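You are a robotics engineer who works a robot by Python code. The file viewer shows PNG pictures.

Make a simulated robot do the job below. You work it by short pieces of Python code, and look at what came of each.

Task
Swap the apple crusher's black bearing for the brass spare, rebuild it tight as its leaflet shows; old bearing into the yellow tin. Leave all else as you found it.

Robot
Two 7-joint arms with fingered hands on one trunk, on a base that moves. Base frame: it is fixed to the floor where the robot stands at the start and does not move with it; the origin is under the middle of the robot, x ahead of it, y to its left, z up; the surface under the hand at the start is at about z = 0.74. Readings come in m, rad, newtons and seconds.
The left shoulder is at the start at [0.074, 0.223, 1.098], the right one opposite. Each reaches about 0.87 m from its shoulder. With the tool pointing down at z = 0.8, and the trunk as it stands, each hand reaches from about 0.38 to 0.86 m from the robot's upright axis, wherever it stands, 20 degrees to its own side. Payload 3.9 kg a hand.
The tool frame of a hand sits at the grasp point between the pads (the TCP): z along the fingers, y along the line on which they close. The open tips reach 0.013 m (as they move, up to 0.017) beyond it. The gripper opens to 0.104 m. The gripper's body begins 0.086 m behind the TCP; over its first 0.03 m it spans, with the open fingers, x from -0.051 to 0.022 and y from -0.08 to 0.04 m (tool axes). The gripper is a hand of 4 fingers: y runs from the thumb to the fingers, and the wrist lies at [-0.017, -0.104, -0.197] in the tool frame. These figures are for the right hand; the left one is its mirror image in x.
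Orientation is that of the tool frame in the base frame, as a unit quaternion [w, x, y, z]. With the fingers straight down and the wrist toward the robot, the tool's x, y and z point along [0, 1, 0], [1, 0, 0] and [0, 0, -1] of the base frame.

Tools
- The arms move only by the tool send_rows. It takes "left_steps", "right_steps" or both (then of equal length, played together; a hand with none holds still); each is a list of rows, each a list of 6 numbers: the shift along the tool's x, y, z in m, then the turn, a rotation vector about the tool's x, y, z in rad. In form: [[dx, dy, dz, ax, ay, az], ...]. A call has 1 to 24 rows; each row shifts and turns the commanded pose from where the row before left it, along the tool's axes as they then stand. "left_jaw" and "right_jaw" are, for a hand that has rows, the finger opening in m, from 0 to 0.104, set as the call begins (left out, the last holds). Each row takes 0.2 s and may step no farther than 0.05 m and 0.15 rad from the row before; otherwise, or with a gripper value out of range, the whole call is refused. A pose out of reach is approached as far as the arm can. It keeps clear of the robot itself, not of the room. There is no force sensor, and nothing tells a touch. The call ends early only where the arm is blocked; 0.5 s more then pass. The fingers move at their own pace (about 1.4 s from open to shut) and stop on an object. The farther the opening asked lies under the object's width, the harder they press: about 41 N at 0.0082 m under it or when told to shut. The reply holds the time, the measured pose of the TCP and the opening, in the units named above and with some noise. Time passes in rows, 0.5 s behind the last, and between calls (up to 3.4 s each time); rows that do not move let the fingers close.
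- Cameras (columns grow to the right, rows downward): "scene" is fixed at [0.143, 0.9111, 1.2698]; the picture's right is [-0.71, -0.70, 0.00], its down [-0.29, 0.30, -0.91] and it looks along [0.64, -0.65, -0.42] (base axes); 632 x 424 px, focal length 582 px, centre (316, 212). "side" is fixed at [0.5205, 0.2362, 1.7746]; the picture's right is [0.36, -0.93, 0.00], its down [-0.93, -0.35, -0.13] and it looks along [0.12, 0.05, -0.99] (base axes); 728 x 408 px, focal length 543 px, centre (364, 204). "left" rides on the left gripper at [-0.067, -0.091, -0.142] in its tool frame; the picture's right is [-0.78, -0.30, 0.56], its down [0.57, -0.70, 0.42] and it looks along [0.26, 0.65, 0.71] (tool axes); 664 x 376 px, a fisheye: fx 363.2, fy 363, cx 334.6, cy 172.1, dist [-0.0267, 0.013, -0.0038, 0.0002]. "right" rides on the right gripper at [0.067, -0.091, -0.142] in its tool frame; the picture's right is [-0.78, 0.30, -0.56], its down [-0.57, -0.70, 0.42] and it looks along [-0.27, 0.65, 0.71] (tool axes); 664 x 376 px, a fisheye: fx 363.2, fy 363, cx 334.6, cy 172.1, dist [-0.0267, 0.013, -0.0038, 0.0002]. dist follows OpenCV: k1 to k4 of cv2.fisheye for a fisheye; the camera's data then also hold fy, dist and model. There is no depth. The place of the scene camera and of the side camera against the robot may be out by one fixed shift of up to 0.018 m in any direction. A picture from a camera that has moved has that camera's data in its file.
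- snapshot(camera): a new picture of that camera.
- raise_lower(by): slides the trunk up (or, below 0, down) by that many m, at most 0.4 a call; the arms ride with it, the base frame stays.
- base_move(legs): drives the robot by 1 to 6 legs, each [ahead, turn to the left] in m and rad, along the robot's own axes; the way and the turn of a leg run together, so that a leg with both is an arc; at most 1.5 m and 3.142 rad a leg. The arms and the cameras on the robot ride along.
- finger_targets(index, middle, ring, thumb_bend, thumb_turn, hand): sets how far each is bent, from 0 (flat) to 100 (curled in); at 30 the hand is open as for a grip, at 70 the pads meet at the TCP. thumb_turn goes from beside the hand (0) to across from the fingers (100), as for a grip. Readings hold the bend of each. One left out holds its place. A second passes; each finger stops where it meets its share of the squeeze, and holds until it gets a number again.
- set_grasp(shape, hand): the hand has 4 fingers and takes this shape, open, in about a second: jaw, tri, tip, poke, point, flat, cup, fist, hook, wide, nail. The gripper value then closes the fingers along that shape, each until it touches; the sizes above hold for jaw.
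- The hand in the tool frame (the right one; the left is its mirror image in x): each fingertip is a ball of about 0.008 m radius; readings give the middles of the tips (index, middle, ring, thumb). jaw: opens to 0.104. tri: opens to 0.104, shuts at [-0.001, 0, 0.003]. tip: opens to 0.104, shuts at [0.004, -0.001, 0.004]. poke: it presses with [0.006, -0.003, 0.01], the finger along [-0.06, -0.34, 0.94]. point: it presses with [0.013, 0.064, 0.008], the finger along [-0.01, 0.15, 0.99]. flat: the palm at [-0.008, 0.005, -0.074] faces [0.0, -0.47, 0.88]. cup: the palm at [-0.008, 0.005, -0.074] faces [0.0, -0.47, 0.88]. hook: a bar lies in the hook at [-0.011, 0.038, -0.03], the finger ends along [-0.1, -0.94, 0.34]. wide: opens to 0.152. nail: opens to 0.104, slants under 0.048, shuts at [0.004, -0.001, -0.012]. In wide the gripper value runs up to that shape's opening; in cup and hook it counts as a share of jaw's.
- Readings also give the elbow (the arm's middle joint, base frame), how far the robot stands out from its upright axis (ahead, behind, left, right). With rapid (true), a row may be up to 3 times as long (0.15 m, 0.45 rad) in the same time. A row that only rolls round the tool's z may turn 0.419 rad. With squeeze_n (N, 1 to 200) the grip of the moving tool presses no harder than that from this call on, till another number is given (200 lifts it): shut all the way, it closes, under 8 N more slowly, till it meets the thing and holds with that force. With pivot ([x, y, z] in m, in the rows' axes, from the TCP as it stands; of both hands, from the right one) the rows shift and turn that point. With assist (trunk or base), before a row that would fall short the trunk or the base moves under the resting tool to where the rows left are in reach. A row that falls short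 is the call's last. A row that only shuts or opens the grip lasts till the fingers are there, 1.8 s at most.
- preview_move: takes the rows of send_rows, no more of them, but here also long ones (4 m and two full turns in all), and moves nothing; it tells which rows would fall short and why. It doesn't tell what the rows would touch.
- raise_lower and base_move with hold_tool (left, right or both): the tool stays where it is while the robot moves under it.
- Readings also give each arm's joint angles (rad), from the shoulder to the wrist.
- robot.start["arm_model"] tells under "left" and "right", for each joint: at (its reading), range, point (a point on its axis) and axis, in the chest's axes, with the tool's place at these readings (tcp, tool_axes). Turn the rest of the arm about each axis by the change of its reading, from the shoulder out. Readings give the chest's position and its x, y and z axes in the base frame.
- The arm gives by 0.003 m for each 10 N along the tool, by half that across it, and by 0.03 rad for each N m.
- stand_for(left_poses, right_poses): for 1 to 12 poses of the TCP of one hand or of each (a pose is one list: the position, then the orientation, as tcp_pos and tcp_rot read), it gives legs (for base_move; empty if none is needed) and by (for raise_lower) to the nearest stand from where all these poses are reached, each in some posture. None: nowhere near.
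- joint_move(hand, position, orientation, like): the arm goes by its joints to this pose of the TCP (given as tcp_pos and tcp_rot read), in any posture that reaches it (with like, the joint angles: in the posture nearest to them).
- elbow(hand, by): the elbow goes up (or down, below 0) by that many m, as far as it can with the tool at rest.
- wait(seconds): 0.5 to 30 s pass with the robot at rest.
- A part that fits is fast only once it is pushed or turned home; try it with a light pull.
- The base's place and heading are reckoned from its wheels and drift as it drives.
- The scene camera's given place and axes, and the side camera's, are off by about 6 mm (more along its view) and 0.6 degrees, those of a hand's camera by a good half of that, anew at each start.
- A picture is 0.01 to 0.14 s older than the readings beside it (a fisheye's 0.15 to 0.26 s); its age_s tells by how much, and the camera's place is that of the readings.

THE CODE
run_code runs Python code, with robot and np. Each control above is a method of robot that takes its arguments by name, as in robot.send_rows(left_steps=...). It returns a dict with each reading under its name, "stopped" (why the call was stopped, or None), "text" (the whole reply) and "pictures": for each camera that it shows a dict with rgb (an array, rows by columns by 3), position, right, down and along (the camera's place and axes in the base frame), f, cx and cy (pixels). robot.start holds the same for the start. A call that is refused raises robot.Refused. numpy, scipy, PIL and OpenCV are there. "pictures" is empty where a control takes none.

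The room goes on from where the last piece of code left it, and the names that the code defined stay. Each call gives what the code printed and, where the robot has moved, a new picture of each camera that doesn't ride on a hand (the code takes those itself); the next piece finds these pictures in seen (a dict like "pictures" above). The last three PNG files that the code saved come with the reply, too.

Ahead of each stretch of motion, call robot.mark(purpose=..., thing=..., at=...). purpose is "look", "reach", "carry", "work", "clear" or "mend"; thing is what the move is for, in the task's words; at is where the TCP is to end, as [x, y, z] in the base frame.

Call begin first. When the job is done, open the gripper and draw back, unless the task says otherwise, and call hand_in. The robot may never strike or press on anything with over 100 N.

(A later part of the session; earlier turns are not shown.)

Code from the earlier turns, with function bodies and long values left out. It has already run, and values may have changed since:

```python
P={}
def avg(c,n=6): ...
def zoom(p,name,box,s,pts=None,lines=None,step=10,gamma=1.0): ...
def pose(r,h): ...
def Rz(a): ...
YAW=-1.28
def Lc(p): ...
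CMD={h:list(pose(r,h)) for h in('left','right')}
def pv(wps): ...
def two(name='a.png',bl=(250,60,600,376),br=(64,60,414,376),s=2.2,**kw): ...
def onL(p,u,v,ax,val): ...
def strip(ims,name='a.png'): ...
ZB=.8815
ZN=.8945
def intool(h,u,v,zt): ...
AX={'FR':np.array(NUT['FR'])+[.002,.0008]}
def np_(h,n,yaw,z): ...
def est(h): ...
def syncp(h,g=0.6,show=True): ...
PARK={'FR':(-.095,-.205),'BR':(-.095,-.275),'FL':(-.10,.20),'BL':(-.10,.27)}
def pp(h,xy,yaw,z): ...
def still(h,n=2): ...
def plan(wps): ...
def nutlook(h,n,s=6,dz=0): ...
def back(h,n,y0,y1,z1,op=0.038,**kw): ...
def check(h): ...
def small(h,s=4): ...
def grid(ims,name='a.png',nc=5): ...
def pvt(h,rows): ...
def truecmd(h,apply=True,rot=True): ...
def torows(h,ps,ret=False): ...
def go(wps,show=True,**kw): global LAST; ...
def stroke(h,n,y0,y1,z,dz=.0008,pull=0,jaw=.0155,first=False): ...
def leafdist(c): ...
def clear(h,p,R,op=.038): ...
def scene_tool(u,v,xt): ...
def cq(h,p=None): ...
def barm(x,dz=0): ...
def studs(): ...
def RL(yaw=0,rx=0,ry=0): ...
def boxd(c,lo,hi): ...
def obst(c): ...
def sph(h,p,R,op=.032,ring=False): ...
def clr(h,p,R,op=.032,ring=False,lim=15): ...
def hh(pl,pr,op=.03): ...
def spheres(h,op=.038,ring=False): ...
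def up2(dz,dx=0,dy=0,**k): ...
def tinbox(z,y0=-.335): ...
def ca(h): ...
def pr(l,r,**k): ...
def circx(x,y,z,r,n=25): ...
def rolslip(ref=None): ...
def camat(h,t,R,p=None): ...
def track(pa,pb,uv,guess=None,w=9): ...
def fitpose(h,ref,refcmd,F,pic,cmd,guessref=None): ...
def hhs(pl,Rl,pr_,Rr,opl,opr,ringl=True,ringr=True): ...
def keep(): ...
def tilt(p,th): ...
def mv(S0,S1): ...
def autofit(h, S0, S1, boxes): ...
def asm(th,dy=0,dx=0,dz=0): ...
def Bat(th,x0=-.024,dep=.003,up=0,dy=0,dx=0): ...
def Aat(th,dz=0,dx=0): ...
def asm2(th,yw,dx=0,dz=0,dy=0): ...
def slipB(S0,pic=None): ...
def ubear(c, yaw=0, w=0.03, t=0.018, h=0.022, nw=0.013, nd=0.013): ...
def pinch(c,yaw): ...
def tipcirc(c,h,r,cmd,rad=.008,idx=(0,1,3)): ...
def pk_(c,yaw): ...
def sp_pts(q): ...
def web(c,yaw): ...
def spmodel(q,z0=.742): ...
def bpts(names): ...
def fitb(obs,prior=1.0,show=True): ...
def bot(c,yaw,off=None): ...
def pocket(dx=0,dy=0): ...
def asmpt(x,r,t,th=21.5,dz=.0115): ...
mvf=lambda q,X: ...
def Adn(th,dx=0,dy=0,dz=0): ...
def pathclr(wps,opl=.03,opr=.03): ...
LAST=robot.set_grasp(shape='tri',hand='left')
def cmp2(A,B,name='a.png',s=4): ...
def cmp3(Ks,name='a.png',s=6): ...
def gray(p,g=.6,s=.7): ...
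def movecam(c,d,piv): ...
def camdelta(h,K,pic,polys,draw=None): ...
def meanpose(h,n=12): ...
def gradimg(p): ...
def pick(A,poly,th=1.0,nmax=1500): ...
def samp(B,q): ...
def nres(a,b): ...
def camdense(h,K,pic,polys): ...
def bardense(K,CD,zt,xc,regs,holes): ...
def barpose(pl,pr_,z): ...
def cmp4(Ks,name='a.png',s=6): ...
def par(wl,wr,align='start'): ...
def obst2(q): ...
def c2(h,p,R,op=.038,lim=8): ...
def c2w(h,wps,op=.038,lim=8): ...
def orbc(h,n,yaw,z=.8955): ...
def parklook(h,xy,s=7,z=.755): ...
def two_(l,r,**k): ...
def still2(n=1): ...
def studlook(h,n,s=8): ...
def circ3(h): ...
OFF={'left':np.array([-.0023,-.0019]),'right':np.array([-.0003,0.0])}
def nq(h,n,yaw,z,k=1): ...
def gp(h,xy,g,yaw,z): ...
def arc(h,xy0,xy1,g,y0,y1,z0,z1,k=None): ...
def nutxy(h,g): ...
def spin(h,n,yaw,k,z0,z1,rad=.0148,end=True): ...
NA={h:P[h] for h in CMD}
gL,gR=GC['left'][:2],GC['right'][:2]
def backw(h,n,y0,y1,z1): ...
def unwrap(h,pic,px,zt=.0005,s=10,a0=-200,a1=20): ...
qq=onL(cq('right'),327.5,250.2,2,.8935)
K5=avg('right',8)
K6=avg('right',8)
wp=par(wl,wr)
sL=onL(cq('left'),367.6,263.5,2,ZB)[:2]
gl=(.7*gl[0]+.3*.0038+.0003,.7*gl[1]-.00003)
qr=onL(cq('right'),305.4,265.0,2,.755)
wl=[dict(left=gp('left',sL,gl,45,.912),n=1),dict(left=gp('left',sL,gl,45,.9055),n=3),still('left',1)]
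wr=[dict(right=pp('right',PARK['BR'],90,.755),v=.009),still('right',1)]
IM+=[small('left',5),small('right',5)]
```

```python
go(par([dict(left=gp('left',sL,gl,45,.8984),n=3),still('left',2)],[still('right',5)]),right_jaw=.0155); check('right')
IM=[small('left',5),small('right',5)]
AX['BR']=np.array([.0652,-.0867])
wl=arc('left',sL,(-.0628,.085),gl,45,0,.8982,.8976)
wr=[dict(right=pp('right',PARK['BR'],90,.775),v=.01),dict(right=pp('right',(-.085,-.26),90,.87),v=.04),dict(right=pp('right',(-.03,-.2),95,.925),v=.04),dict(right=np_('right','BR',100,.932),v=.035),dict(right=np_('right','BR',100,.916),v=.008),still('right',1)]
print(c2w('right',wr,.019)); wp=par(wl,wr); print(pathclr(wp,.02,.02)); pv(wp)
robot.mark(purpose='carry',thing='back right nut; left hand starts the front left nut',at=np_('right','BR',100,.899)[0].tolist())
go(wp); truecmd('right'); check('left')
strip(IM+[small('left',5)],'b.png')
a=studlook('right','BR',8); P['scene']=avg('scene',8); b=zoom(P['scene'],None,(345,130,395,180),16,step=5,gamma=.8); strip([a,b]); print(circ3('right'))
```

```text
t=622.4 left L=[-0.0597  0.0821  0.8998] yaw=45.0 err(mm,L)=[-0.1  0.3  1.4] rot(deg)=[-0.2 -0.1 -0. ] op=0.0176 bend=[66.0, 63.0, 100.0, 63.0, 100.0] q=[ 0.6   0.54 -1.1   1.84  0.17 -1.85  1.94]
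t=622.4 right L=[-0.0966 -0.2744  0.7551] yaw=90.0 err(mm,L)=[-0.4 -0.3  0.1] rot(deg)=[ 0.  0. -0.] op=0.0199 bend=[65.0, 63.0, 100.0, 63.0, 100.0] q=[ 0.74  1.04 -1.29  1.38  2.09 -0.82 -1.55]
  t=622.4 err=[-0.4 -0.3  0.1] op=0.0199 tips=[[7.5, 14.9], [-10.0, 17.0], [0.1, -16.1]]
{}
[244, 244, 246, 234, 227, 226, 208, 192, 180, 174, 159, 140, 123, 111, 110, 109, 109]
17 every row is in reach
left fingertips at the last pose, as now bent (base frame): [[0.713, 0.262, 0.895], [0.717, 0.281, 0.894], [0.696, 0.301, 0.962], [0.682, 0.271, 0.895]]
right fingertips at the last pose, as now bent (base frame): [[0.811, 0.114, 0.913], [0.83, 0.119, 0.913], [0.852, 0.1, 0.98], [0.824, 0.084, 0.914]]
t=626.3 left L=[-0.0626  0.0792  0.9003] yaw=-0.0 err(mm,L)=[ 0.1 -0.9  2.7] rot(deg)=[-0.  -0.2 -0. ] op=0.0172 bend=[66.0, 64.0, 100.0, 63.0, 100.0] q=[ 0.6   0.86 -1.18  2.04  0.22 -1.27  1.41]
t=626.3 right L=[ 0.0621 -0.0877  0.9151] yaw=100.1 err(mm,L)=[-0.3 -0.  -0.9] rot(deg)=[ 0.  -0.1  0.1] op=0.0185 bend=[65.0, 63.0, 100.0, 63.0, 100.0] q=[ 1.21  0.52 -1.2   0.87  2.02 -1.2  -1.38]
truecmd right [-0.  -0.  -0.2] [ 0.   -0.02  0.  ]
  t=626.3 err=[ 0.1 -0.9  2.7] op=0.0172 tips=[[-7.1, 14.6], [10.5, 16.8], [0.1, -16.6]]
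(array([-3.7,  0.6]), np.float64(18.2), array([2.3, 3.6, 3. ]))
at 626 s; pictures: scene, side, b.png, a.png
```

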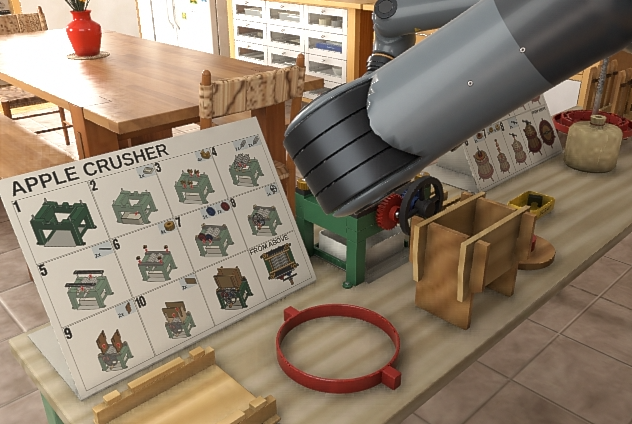

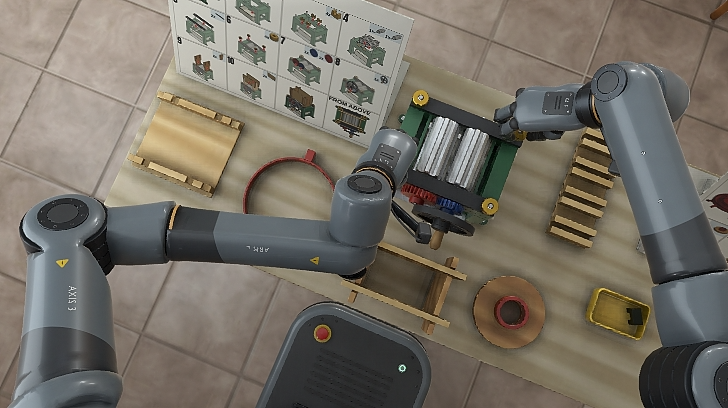

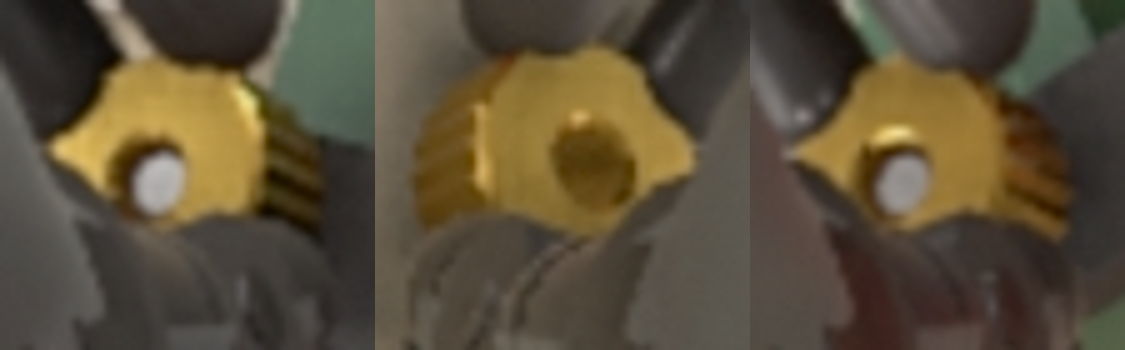

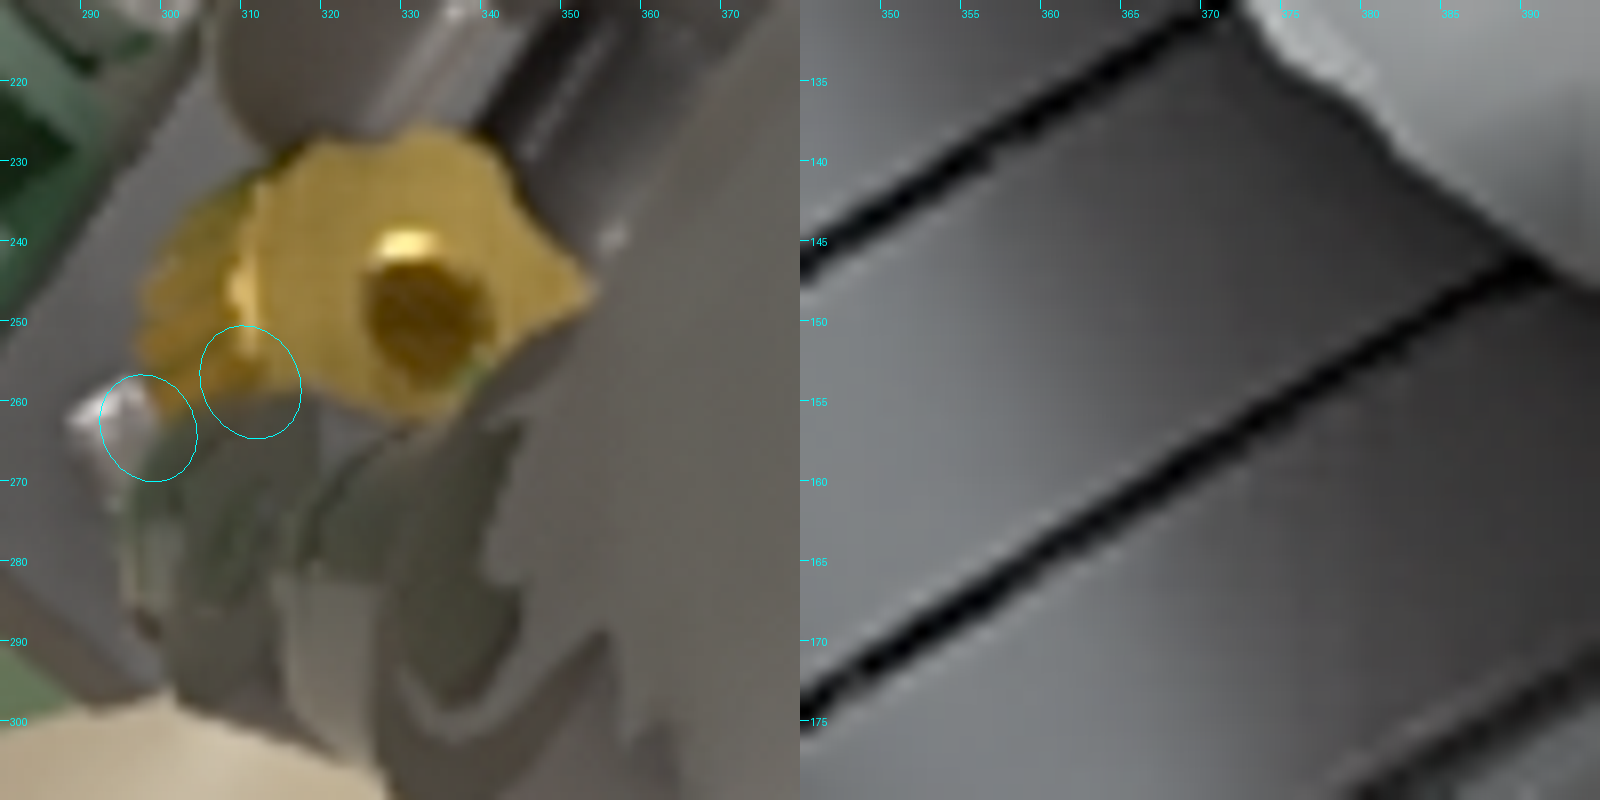

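```python
OFF['right']=np.array([-.0018,-.0020])
go([dict(right=nq('right','BR',100,.9125),n=1),dict(right=nq('right','BR',100,.906),n=3),still('right',1)])
small('right',8).save('a.png')
```

```text
t=627.8 right L=[ 0.0605 -0.0897  0.9069] yaw=100.1 err(mm,L)=[ 0.  -0.   0.9] rot(deg)=[ 0.1 -0.1  0.1] op=0.0185 bend=[65.0, 63.0, 100.0, 63.0, 100.0] q=[ 1.19  0.51 -1.2   0.86  2.01 -1.19 -1.4 ]
at 628 s; pictures: scene, side, a.png
```

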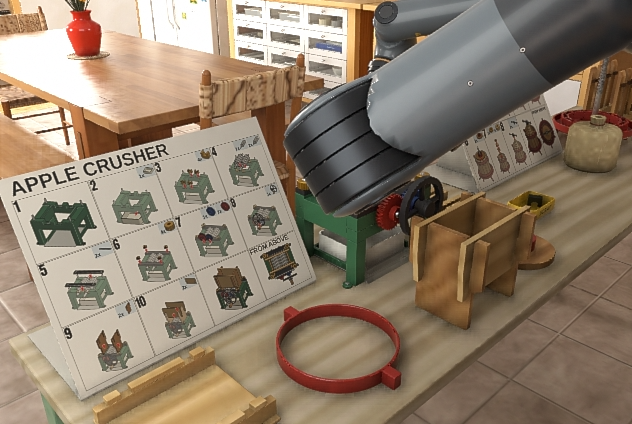

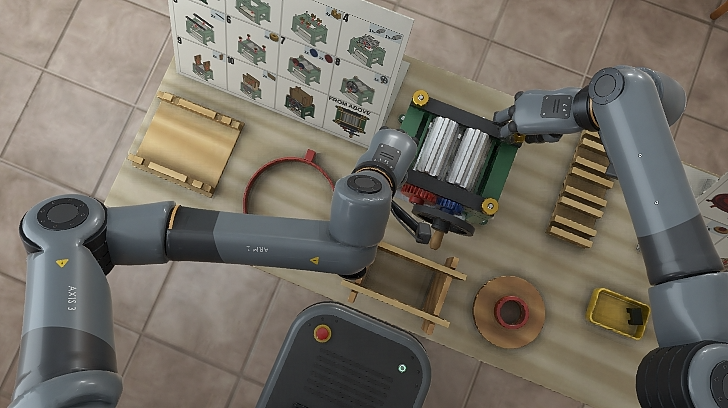

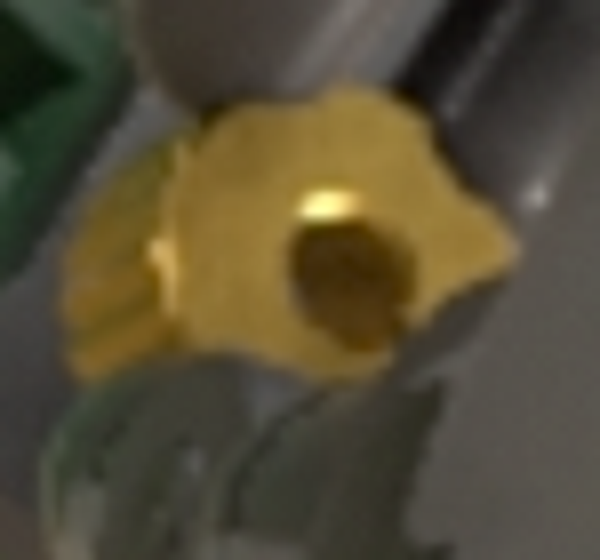

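```python
robot.mark(purpose='work',thing='back right nut (start the thread)',at=np_('right','BR',45,.898)[0].tolist())
go([dict(right=nq('right','BR',100,.8986),n=3),still('right',1)])
e=(pose(LAST,'right')[0]-CMD['right'][0])[2]; IM=[small('right',5)]
assert e<.004
gr=(-.0037,.0002)
go(arc('right',nutxy('right',gr),(.0645,-.0875),gr,100,45,.8984,.8976)+[still('right',1)]); check('right')
IM+=[small('right',5)]
AX['BR']=np.array([.0645,-.0875]); AX['FL']=np.array([-.0628,.0848])
wp=par([still('left',2)]+spin('left','FL',0,6,.898,.8955),[still('right',2)]+spin('right','BR',45,6,.898,.8952)); print(min(pathclr(wp,.038,.038)),orbc('right','BR',45),orbc('left','FL',0))
strip(IM)
```

```text
t=629.1 right L=[ 0.0603 -0.0874  0.9001] yaw=100.1 err(mm,L)=[-0.2  2.2  1.5] rot(deg)=[ 0.1 -0.1  0.1] op=0.0185 bend=[66.0, 63.0, 100.0, 63.0, 100.0] q=[ 1.18  0.49 -1.19  0.83  2.   -1.19 -1.41]
t=631.2 right L=[ 0.0622 -0.0845  0.8985] yaw=45.1 err(mm,L)=[0.5 0.5 0.9] rot(deg)=[0.1 0.2 0.1] op=0.0187 bend=[66.0, 63.0, 100.0, 63.0, 100.0] q=[ 1.3   0.83 -1.72  1.52  1.24 -0.4   0.4 ]
  t=631.2 err=[0.5 0.5 0.9] op=0.0187 tips=[[7.4, 13.0], [-10.8, 17.9], [-0.9, -16.9]]
78 {'barB': 1.0} {'barF': 1.0, 'leaflet': 44}
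at 631 s; pictures: scene, side, a.png
```

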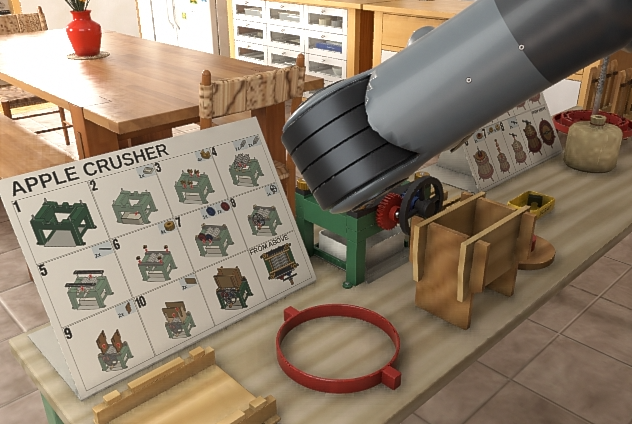

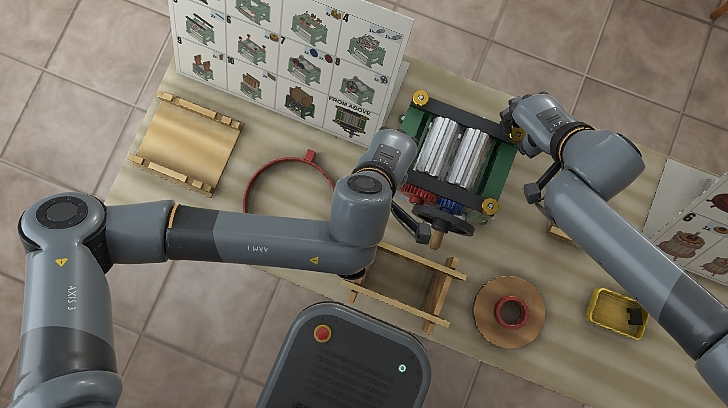

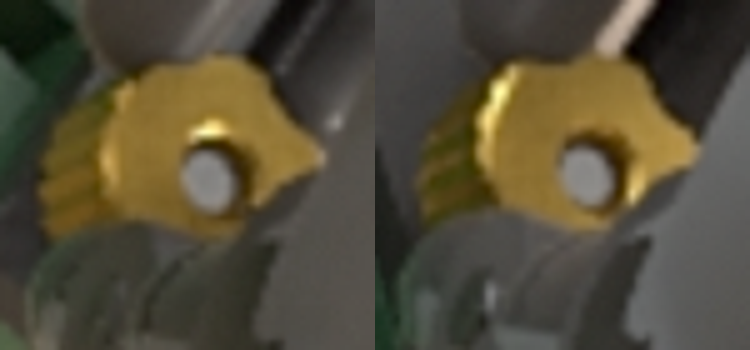

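```python
robot.mark(purpose='work',thing='brass knurled nuts (spin down)',at=np_('right','BR',45,.8952)[0].tolist())
go(wp,left_jaw=.038,right_jaw=.038); truecmd('left'); truecmd('right')
a,QL=nutlook('left','FL',7); b,QR=nutlook('right','BR',7); strip([a,b])
NB={h:P[h] for h in CMD}
strip([zoom(NA['left'],None,(321,235,351,265),12,step=5,gamma=.9),zoom(NB['left'],None,(321,235,351,265),12,step=5,gamma=.9),zoom(NA['right'],None,(315,235,345,265),12,step=5,gamma=.9),zoom(K5,None,(321,231,351,261),12,step=5,gamma=.9),zoom(NB['right'],None,(315,235,345,265),12,step=5,gamma=.9)],'b.png')
```

```text
t=652.6 left L=[-0.0626  0.0827  0.8953] yaw=-0.0 err(mm,L)=[ 0.7  0.9 -0.2] rot(deg)=[ 0.1  0.1 -0. ] op=0.0396 bend=[56.0, 55.0, 95.0, 55.0, 100.0] q=[ 0.61  0.87 -1.2   2.04  0.22 -1.26  1.42]
t=652.6 right L=[ 0.0629 -0.0849  0.8947] yaw=45.1 err(mm,L)=[ 0.9  0.8 -0.5] rot(deg)=[-0.1  0.2  0.1] op=0.0385 bend=[55.0, 56.0, 95.0, 54.0, 100.0] q=[ 1.32  0.82 -1.76  1.52  1.25 -0.37  0.41]
truecmd left [ 0.1  0.2 -0.3] [-0.02  0.    0.08]
truecmd right [ 0.  -0.1  0.5] [-0.01 -0.03 -0.05]
at 653 s; pictures: scene, side, a.png, b.png
```

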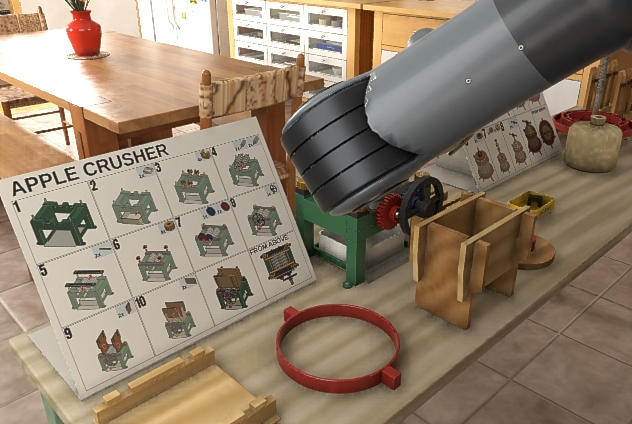

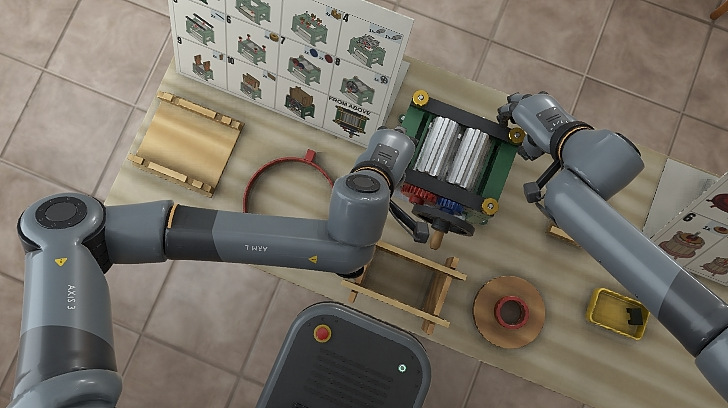

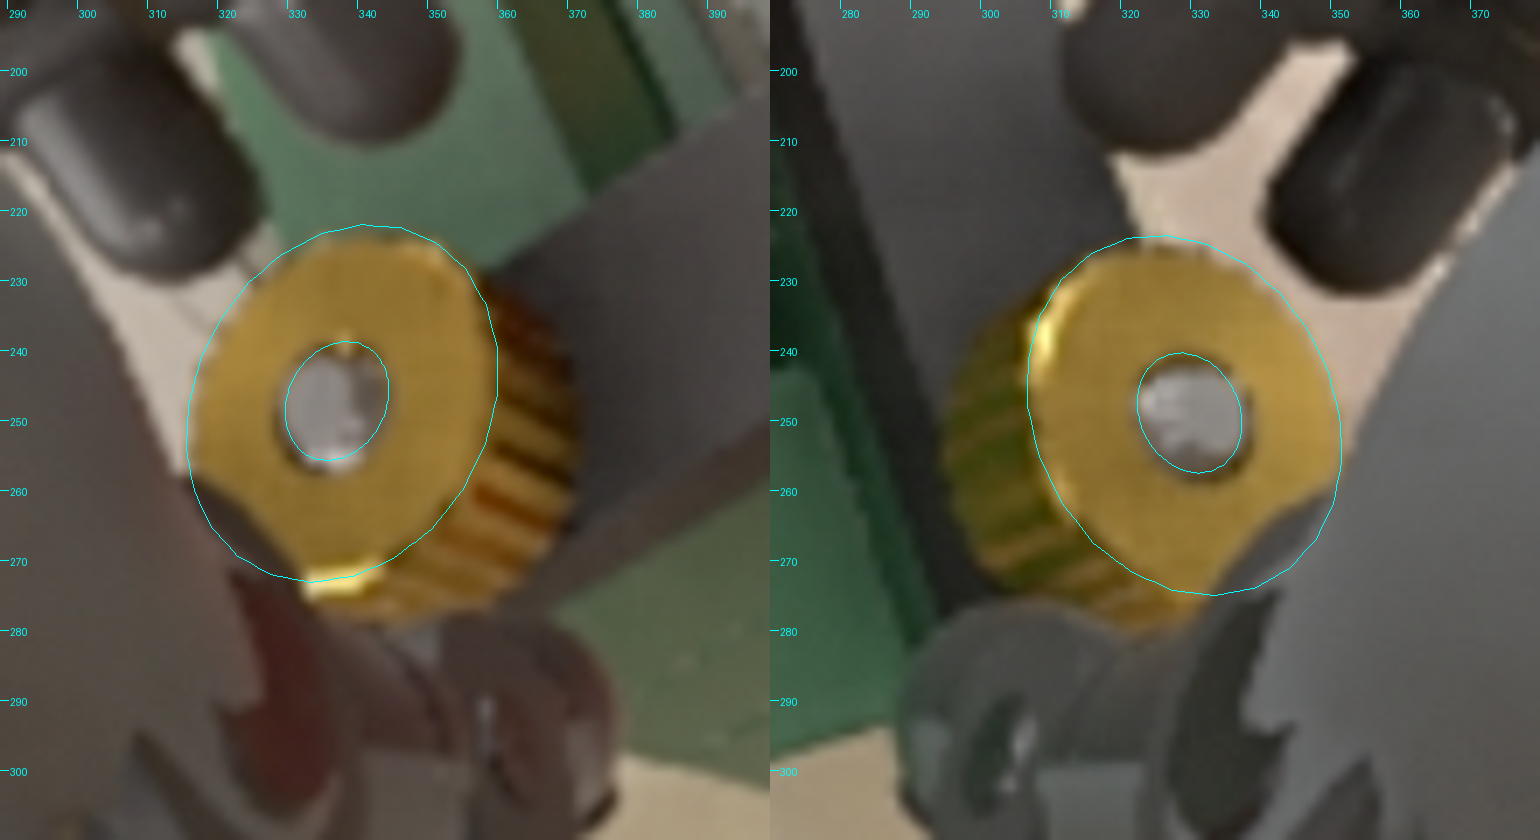

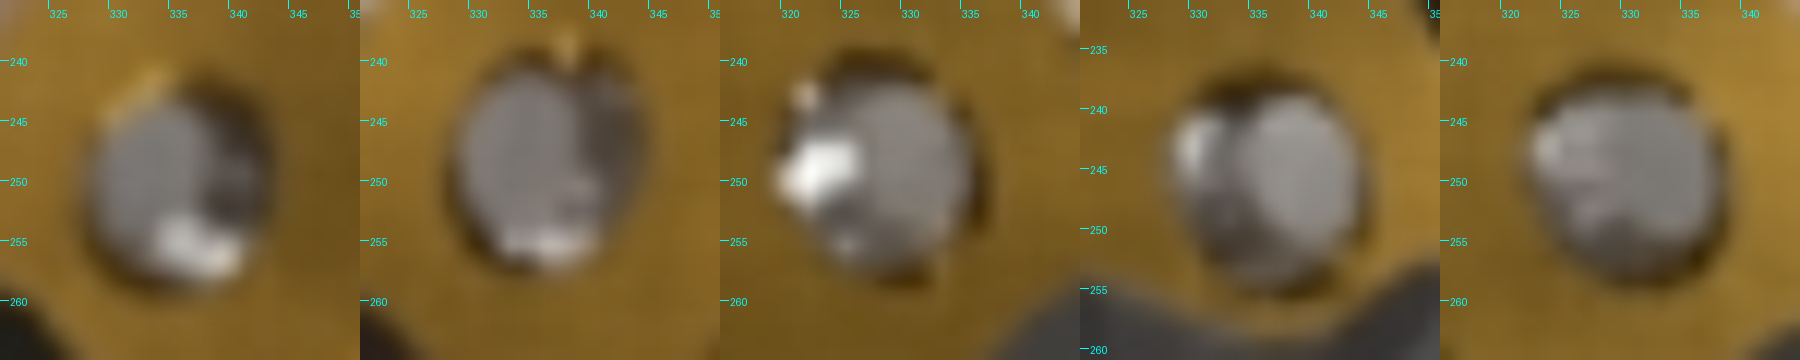

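```python
qa=onL(QL,336.5,248.3,2,ZN); qb=onL(QR,330.3,250.0,2,ZN); print(qa,qb); AX['FL']=qa[:2]; AX['BR']=qb[:2]
go(par(spin('left','FL',0,2,.8955,.895),spin('right','BR',45,2,.8952,.8942))); truecmd('left'); truecmd('right')
a,QL=nutlook('left','FL',7); b,QR=nutlook('right','BR',7); strip([a,b])
NC={h:P[h] for h in CMD}
strip([zoom(NA['left'],None,(321,235,351,265),12,step=5,gamma=.9),zoom(NC['left'],None,(321,235,351,265),12,step=5,gamma=.9),zoom(NA['right'],None,(315,235,345,265),12,step=5,gamma=.9),zoom(K5,None,(321,231,351,261),12,step=5,gamma=.9),zoom(NC['right'],None,(315,235,345,265),12,step=5,gamma=.9)],'b.png')
```

```text
[-0.0632  0.0853  0.8945] [ 0.0644 -0.0881  0.8945]
t=660.3 left L=[-0.0642  0.0819  0.8972] yaw=-0.0 err(mm,L)=[-0.5 -0.4  2.2] rot(deg)=[ 0.1 -0.1 -0. ] op=0.0391 bend=[56.0, 55.0, 95.0, 54.0, 100.0] q=[ 0.61  0.88 -1.21  2.04  0.22 -1.26  1.43]
t=660.3 right L=[ 0.0602 -0.0857  0.8953] yaw=44.9 err(mm,L)=[-1.8  0.5  1.1] rot(deg)=[-0.  -0.1 -0.1] op=0.0339 bend=[56.0, 56.0, 95.0, 58.0, 100.0] q=[ 1.33  0.82 -1.78  1.52  1.22 -0.36  0.45]
truecmd left [ 0.1 -0.   0. ] [ 0.    0.   -0.03]
truecmd right [ 0.   0.1 -0.2] [-0.   -0.    0.01]
at 660 s; pictures: scene, side, a.png, b.png
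```

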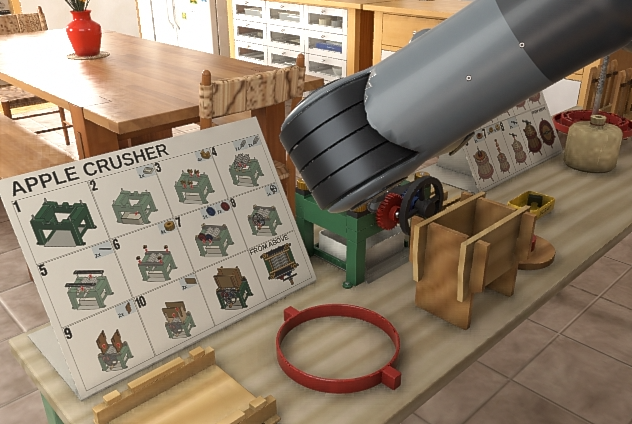

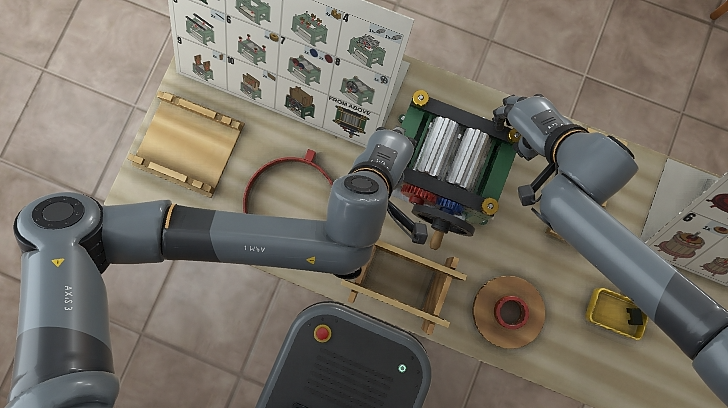

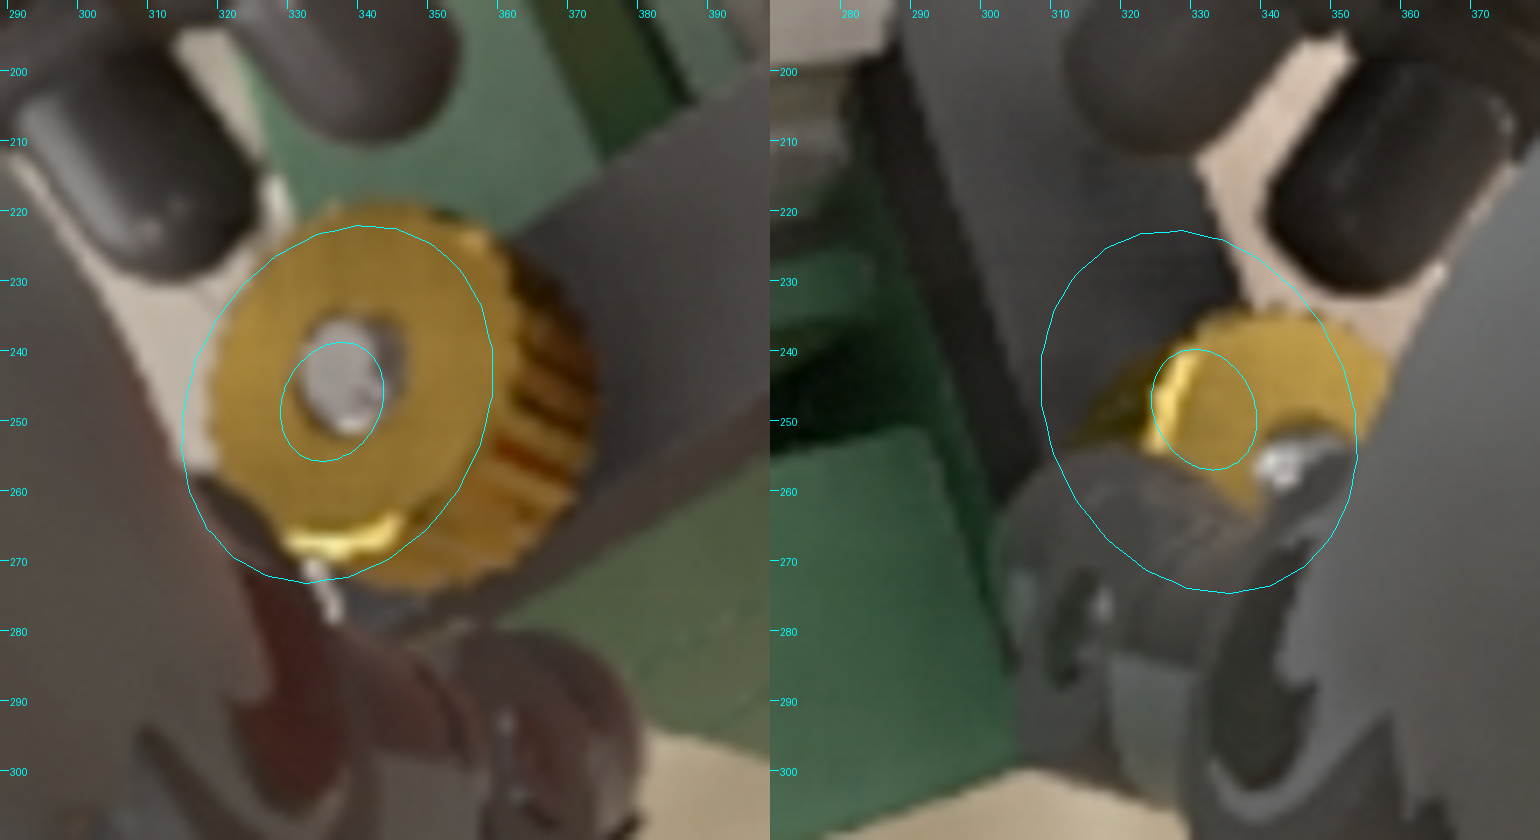

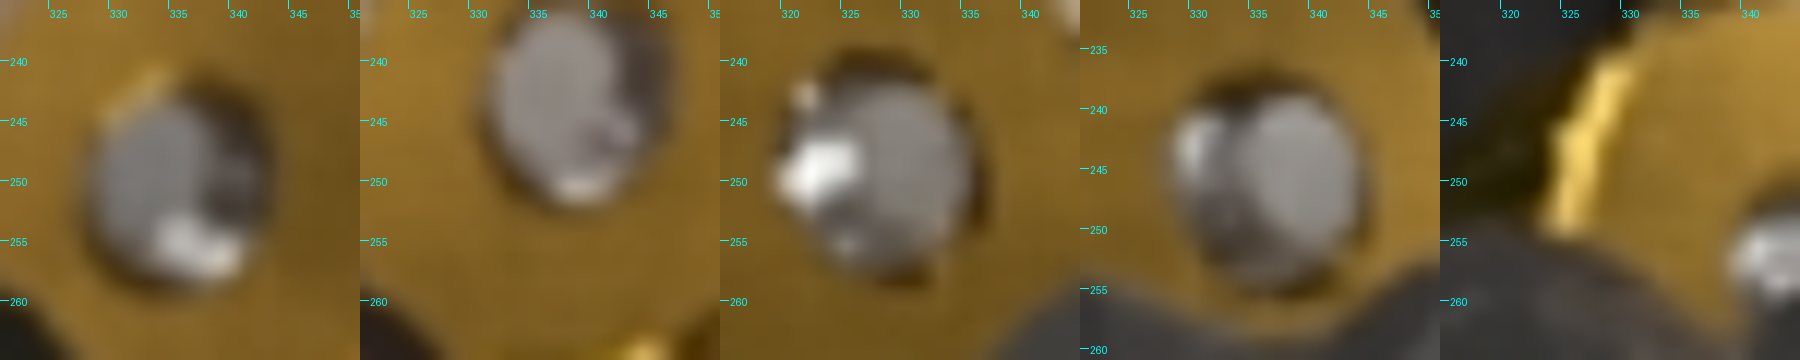

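```python
a,QL=nutlook('left','FL',7); b,QR=nutlook('right','BR',7); strip([a,b])
for h in CMD: print(h,np.round(np.array(LAST[h+'_fingertips'])*1000,1).tolist(),LAST[h+'_bend'])
print(P['right']['age_s'],Lc(P['right']['position']),Lc(QR['position']))
two('b.png',(200,0,664,376),(0,0,464,376),2,gamma=.8)
```

```text
left [[-9.2, 26.6, 4.2], [10.8, 26.5, 3.7], [29.8, -7.3, -54.7], [0.2, -28.0, 3.0]] [56.0, 55.0, 95.0, 54.0, 100.0]
right [[8.4, 25.8, 3.6], [-11.0, 27.0, 4.3], [-29.6, -7.1, -53.8], [-8.7, -19.8, 0.7]] [56.0, 56.0, 95.0, 58.0, 100.0]
0.218 [-0.0513 -0.1017  1.0385] [-0.0455 -0.1011  1.0387]
at 660 s; pictures: a.png, b.png
```

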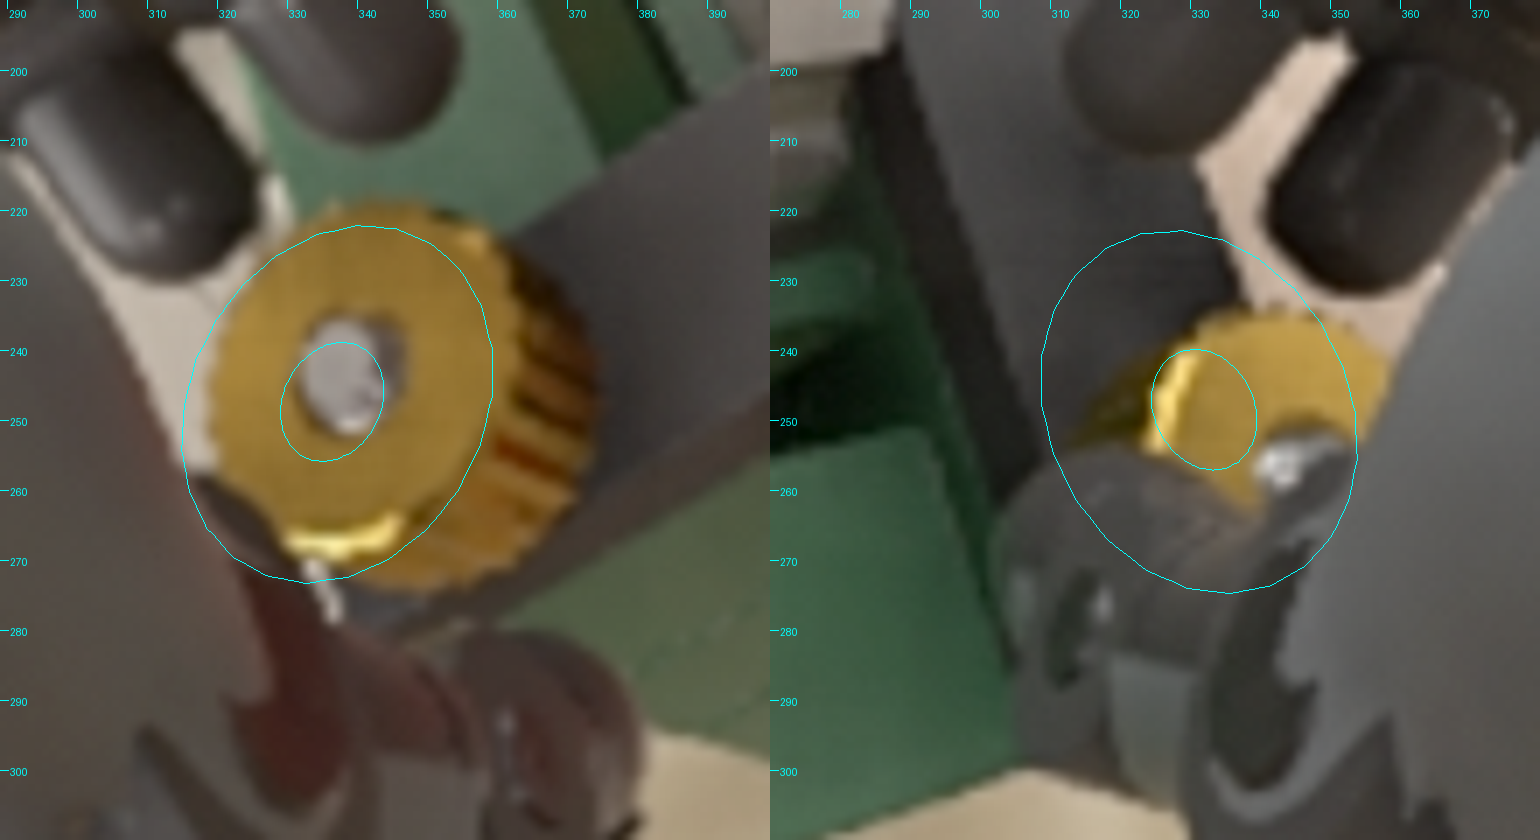

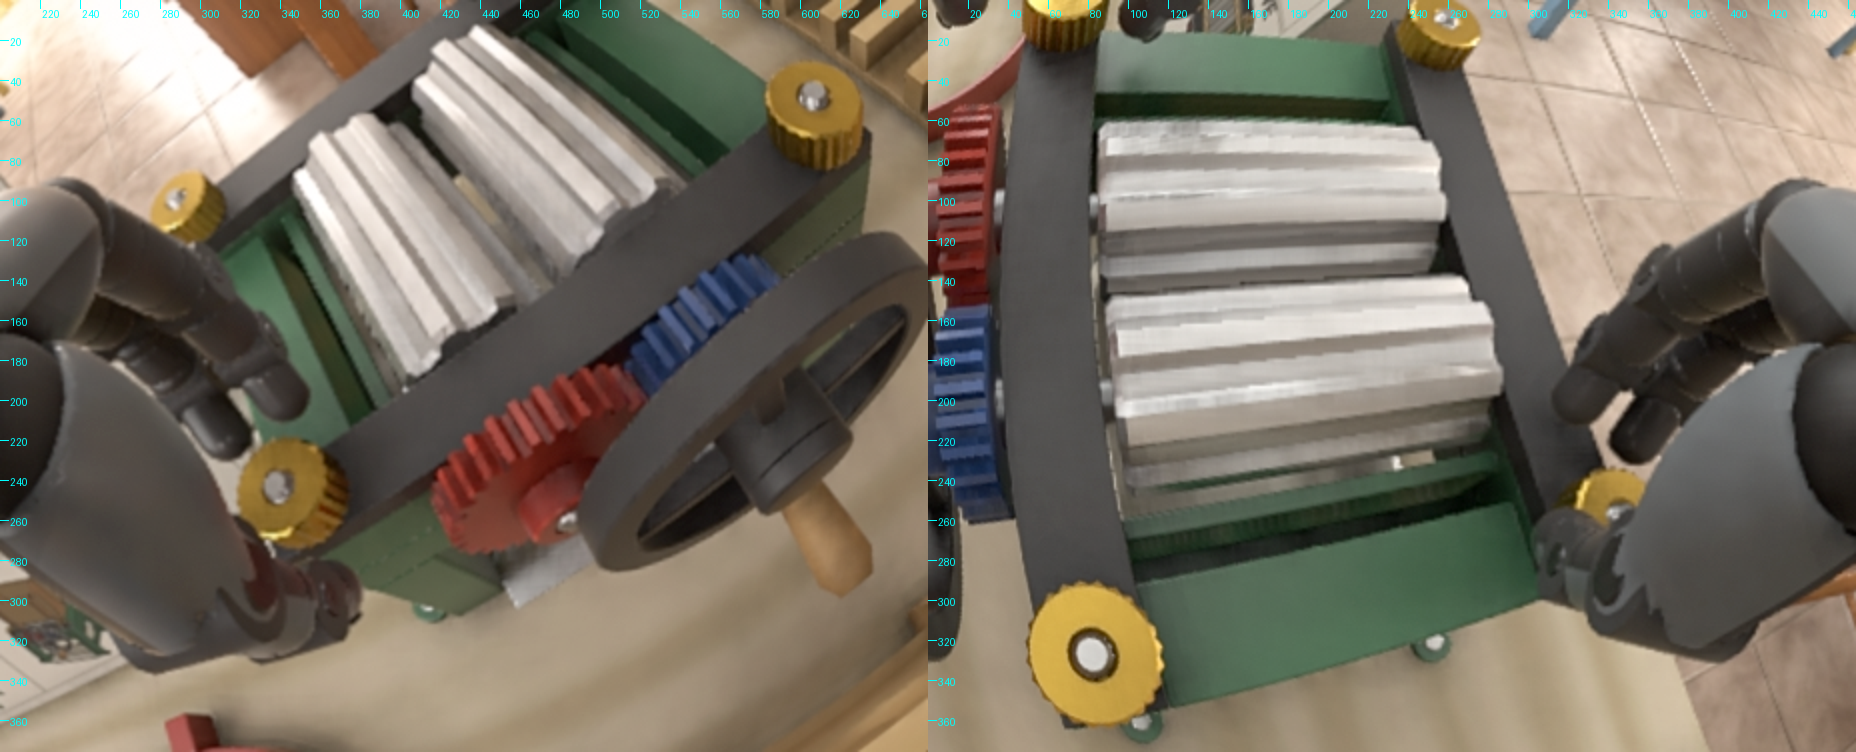

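```python
go([still2(2)])
a,QL=nutlook('left','FL',7); b,QR=nutlook('right','BR',7); strip([a,b])
for h in CMD: print(h,np.round(np.array(LAST[h+'_fingertips'])*1000,1).tolist(),LAST[h+'_bend'])
```

```text
t=661.1 left L=[-0.0639  0.0822  0.8951] yaw=-0.0 err(mm,L)=[-0.3 -0.1  0.1] rot(deg)=[0.1 0.1 0. ] op=0.039 bend=[56.0, 55.0, 95.0, 54.0, 100.0] q=[ 0.61  0.88 -1.21  2.04  0.22 -1.26  1.43]
t=661.1 right L=[ 0.0624 -0.0869  0.8944] yaw=45.1 err(mm,L)=[ 0.4 -0.7  0.4] rot(deg)=[-0.1  0.   0.1] op=0.0385 bend=[56.0, 56.0, 95.0, 55.0, 100.0] q=[ 1.33  0.82 -1.78  1.52  1.23 -0.36  0.44]
left [[-9.2, 26.6, 4.2], [10.8, 26.5, 3.7], [29.8, -7.3, -54.7], [0.2, -28.0, 3.0]] [56.0, 55.0, 95.0, 54.0, 100.0]
right [[8.4, 25.8, 3.6], [-11.0, 27.0, 4.3], [-29.6, -7.1, -53.8], [0.3, -28.2, 3.0]] [56.0, 56.0, 95.0, 55.0, 100.0]
at 661 s; pictures: scene, side, a.png
```

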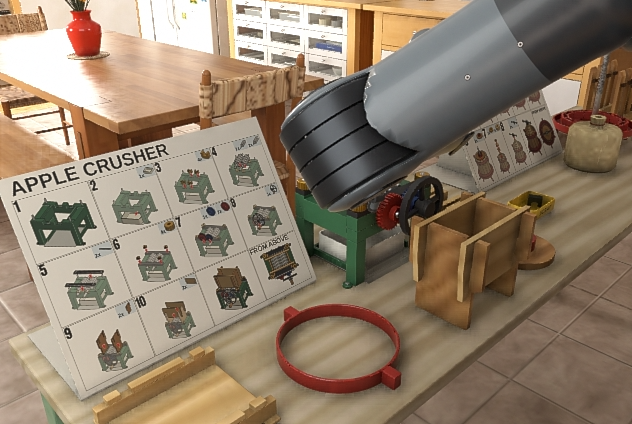

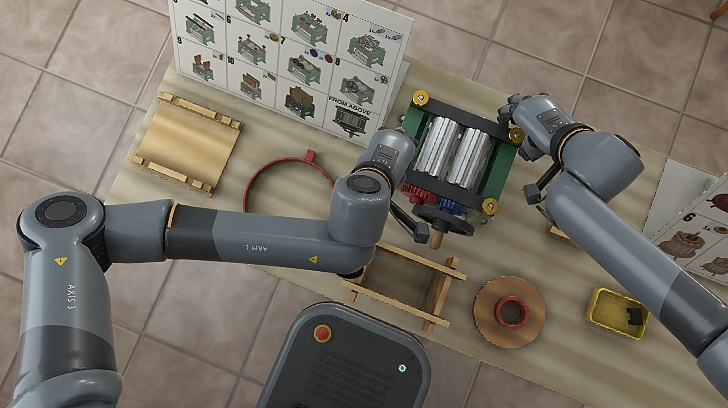

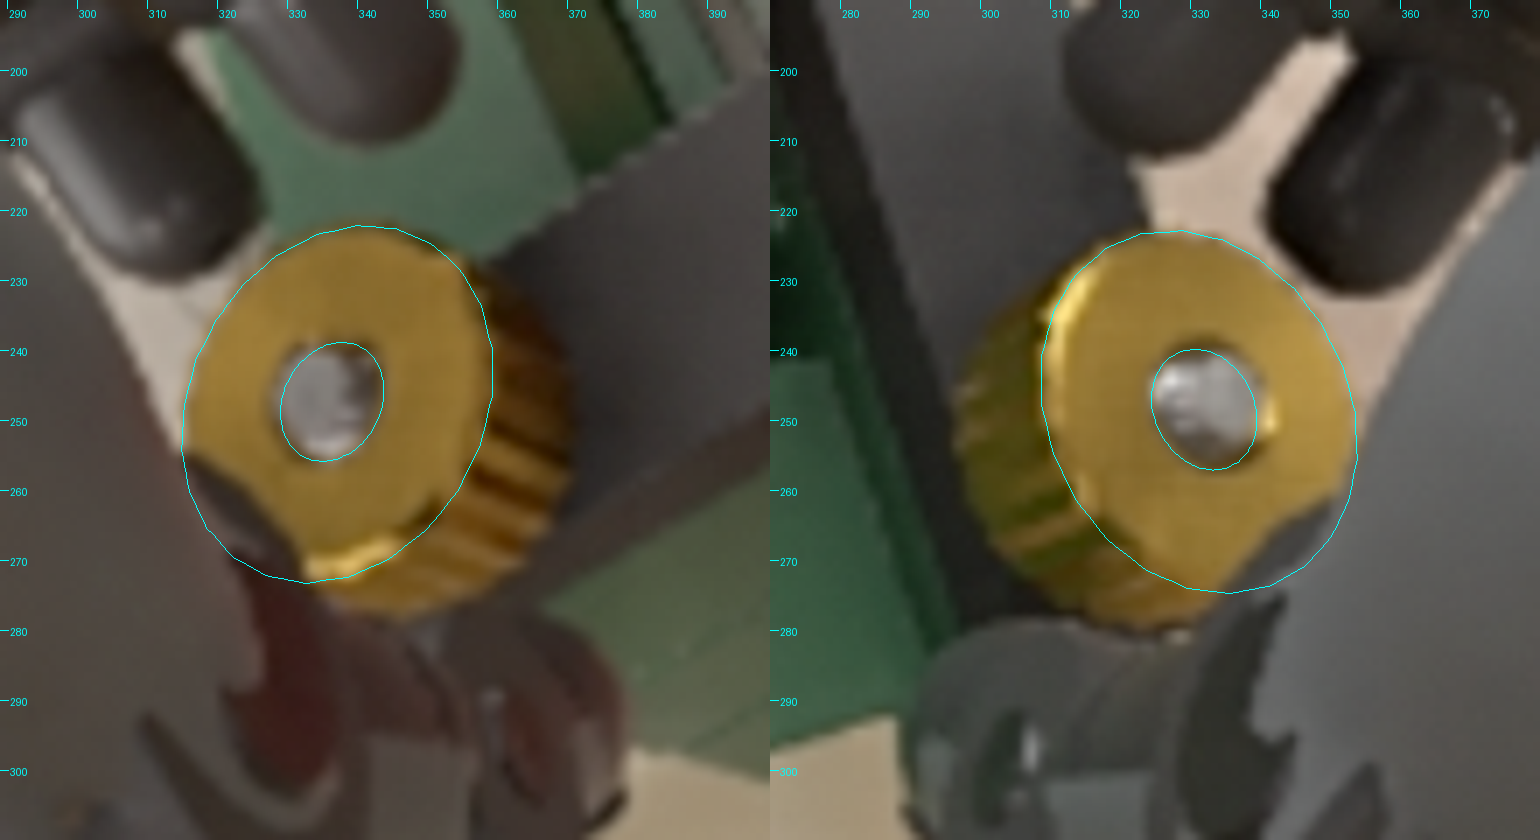

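```python
robot.mark(purpose='work',thing='brass knurled nuts (tighten)',at=np_('right','BR',10,.8938)[0].tolist())
go([two_(np_('left','FL',0,.8946),np_('right','BR',45,.8938),n=1),still2(4)],left_jaw=.013,right_jaw=.013); check('left'); check('right')
T0_={h:avg(h,8) for h in CMD}
go(par(arc('left',AX['FL'],AX['FL'],gL,0,-30,.8946,.8945)+[still('left',1)],arc('right',AX['BR'],AX['BR'],gR,45,22.5,.8938,.8937)+[still('right',1)]))
for h in CMD: print(h,np.round(np.array(LAST[h+'_fingertips'])[[0,1,3]]*1000,1).tolist())
T1_={h:avg(h,8) for h in CMD}
grid([zoom(k['left'],None,(310,215,380,275),9,step=10,gamma=.6) for k in(T0_,T1_)]+[zoom(k['right'],None,(288,215,358,275),9,step=10,gamma=.6) for k in(T0_,T1_)],'a.png',2)
```

```text
t=663.2 left L=[-0.0644  0.0819  0.8947] yaw=-0.0 err(mm,L)=[-0.7 -0.4  0.1] rot(deg)=[ 0.1 -0.1 -0. ] op=0.0181 bend=[65.0, 63.0, 100.0, 63.0, 100.0] q=[ 0.61  0.88 -1.21  2.04  0.22 -1.26  1.43]
t=663.2 right L=[ 0.0622 -0.087   0.8939] yaw=45.1 err(mm,L)=[ 0.2 -0.7  0. ] rot(deg)=[-0.  -0.1  0.1] op=0.0199 bend=[65.0, 62.0, 100.0, 62.0, 100.0] q=[ 1.33  0.82 -1.78  1.52  1.23 -0.35  0.44]
  t=663.2 err=[-0.7 -0.4  0.1] op=0.0181 tips=[[-8.2, 16.5], [10.5, 18.4], [0.2, -15.4]]
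  t=663.2 err=[ 0.2 -0.7  0. ] op=0.0199 tips=[[7.8, 16.4], [-10.4, 18.2], [-0.3, -16.1]]
t=664.7 left L=[-0.0662  0.0821  0.8945] yaw=-30.0 err(mm,L)=[-1.  -0.8 -0. ] rot(deg)=[-0.1 -0.2  0. ] op=0.0179 bend=[65.0, 63.0, 100.0, 63.0, 100.0] q=[ 0.7   1.05 -1.27  2.06  0.44 -0.82  0.97]
t=664.7 right L=[ 0.0617 -0.0824  0.8925] yaw=22.7 err(mm,L)=[-1.1  3.1 -1.3] rot(deg)=[0.2 0.  0.2] op=0.0179 bend=[66.0, 62.0, 100.0, 62.0, 100.0] q=[ 1.17  0.82 -1.62  1.58  0.7  -0.63  1.1 ]
left [[-8.3, 15.0, 3.1], [10.5, 18.4, 4.3], [0.3, -16.7, 1.7]]
right [[8.2, 13.5, 3.2], [-10.5, 18.7, 4.2], [-4.5, -15.6, 1.4]]
at 665 s; pictures: scene, side, a.png
```

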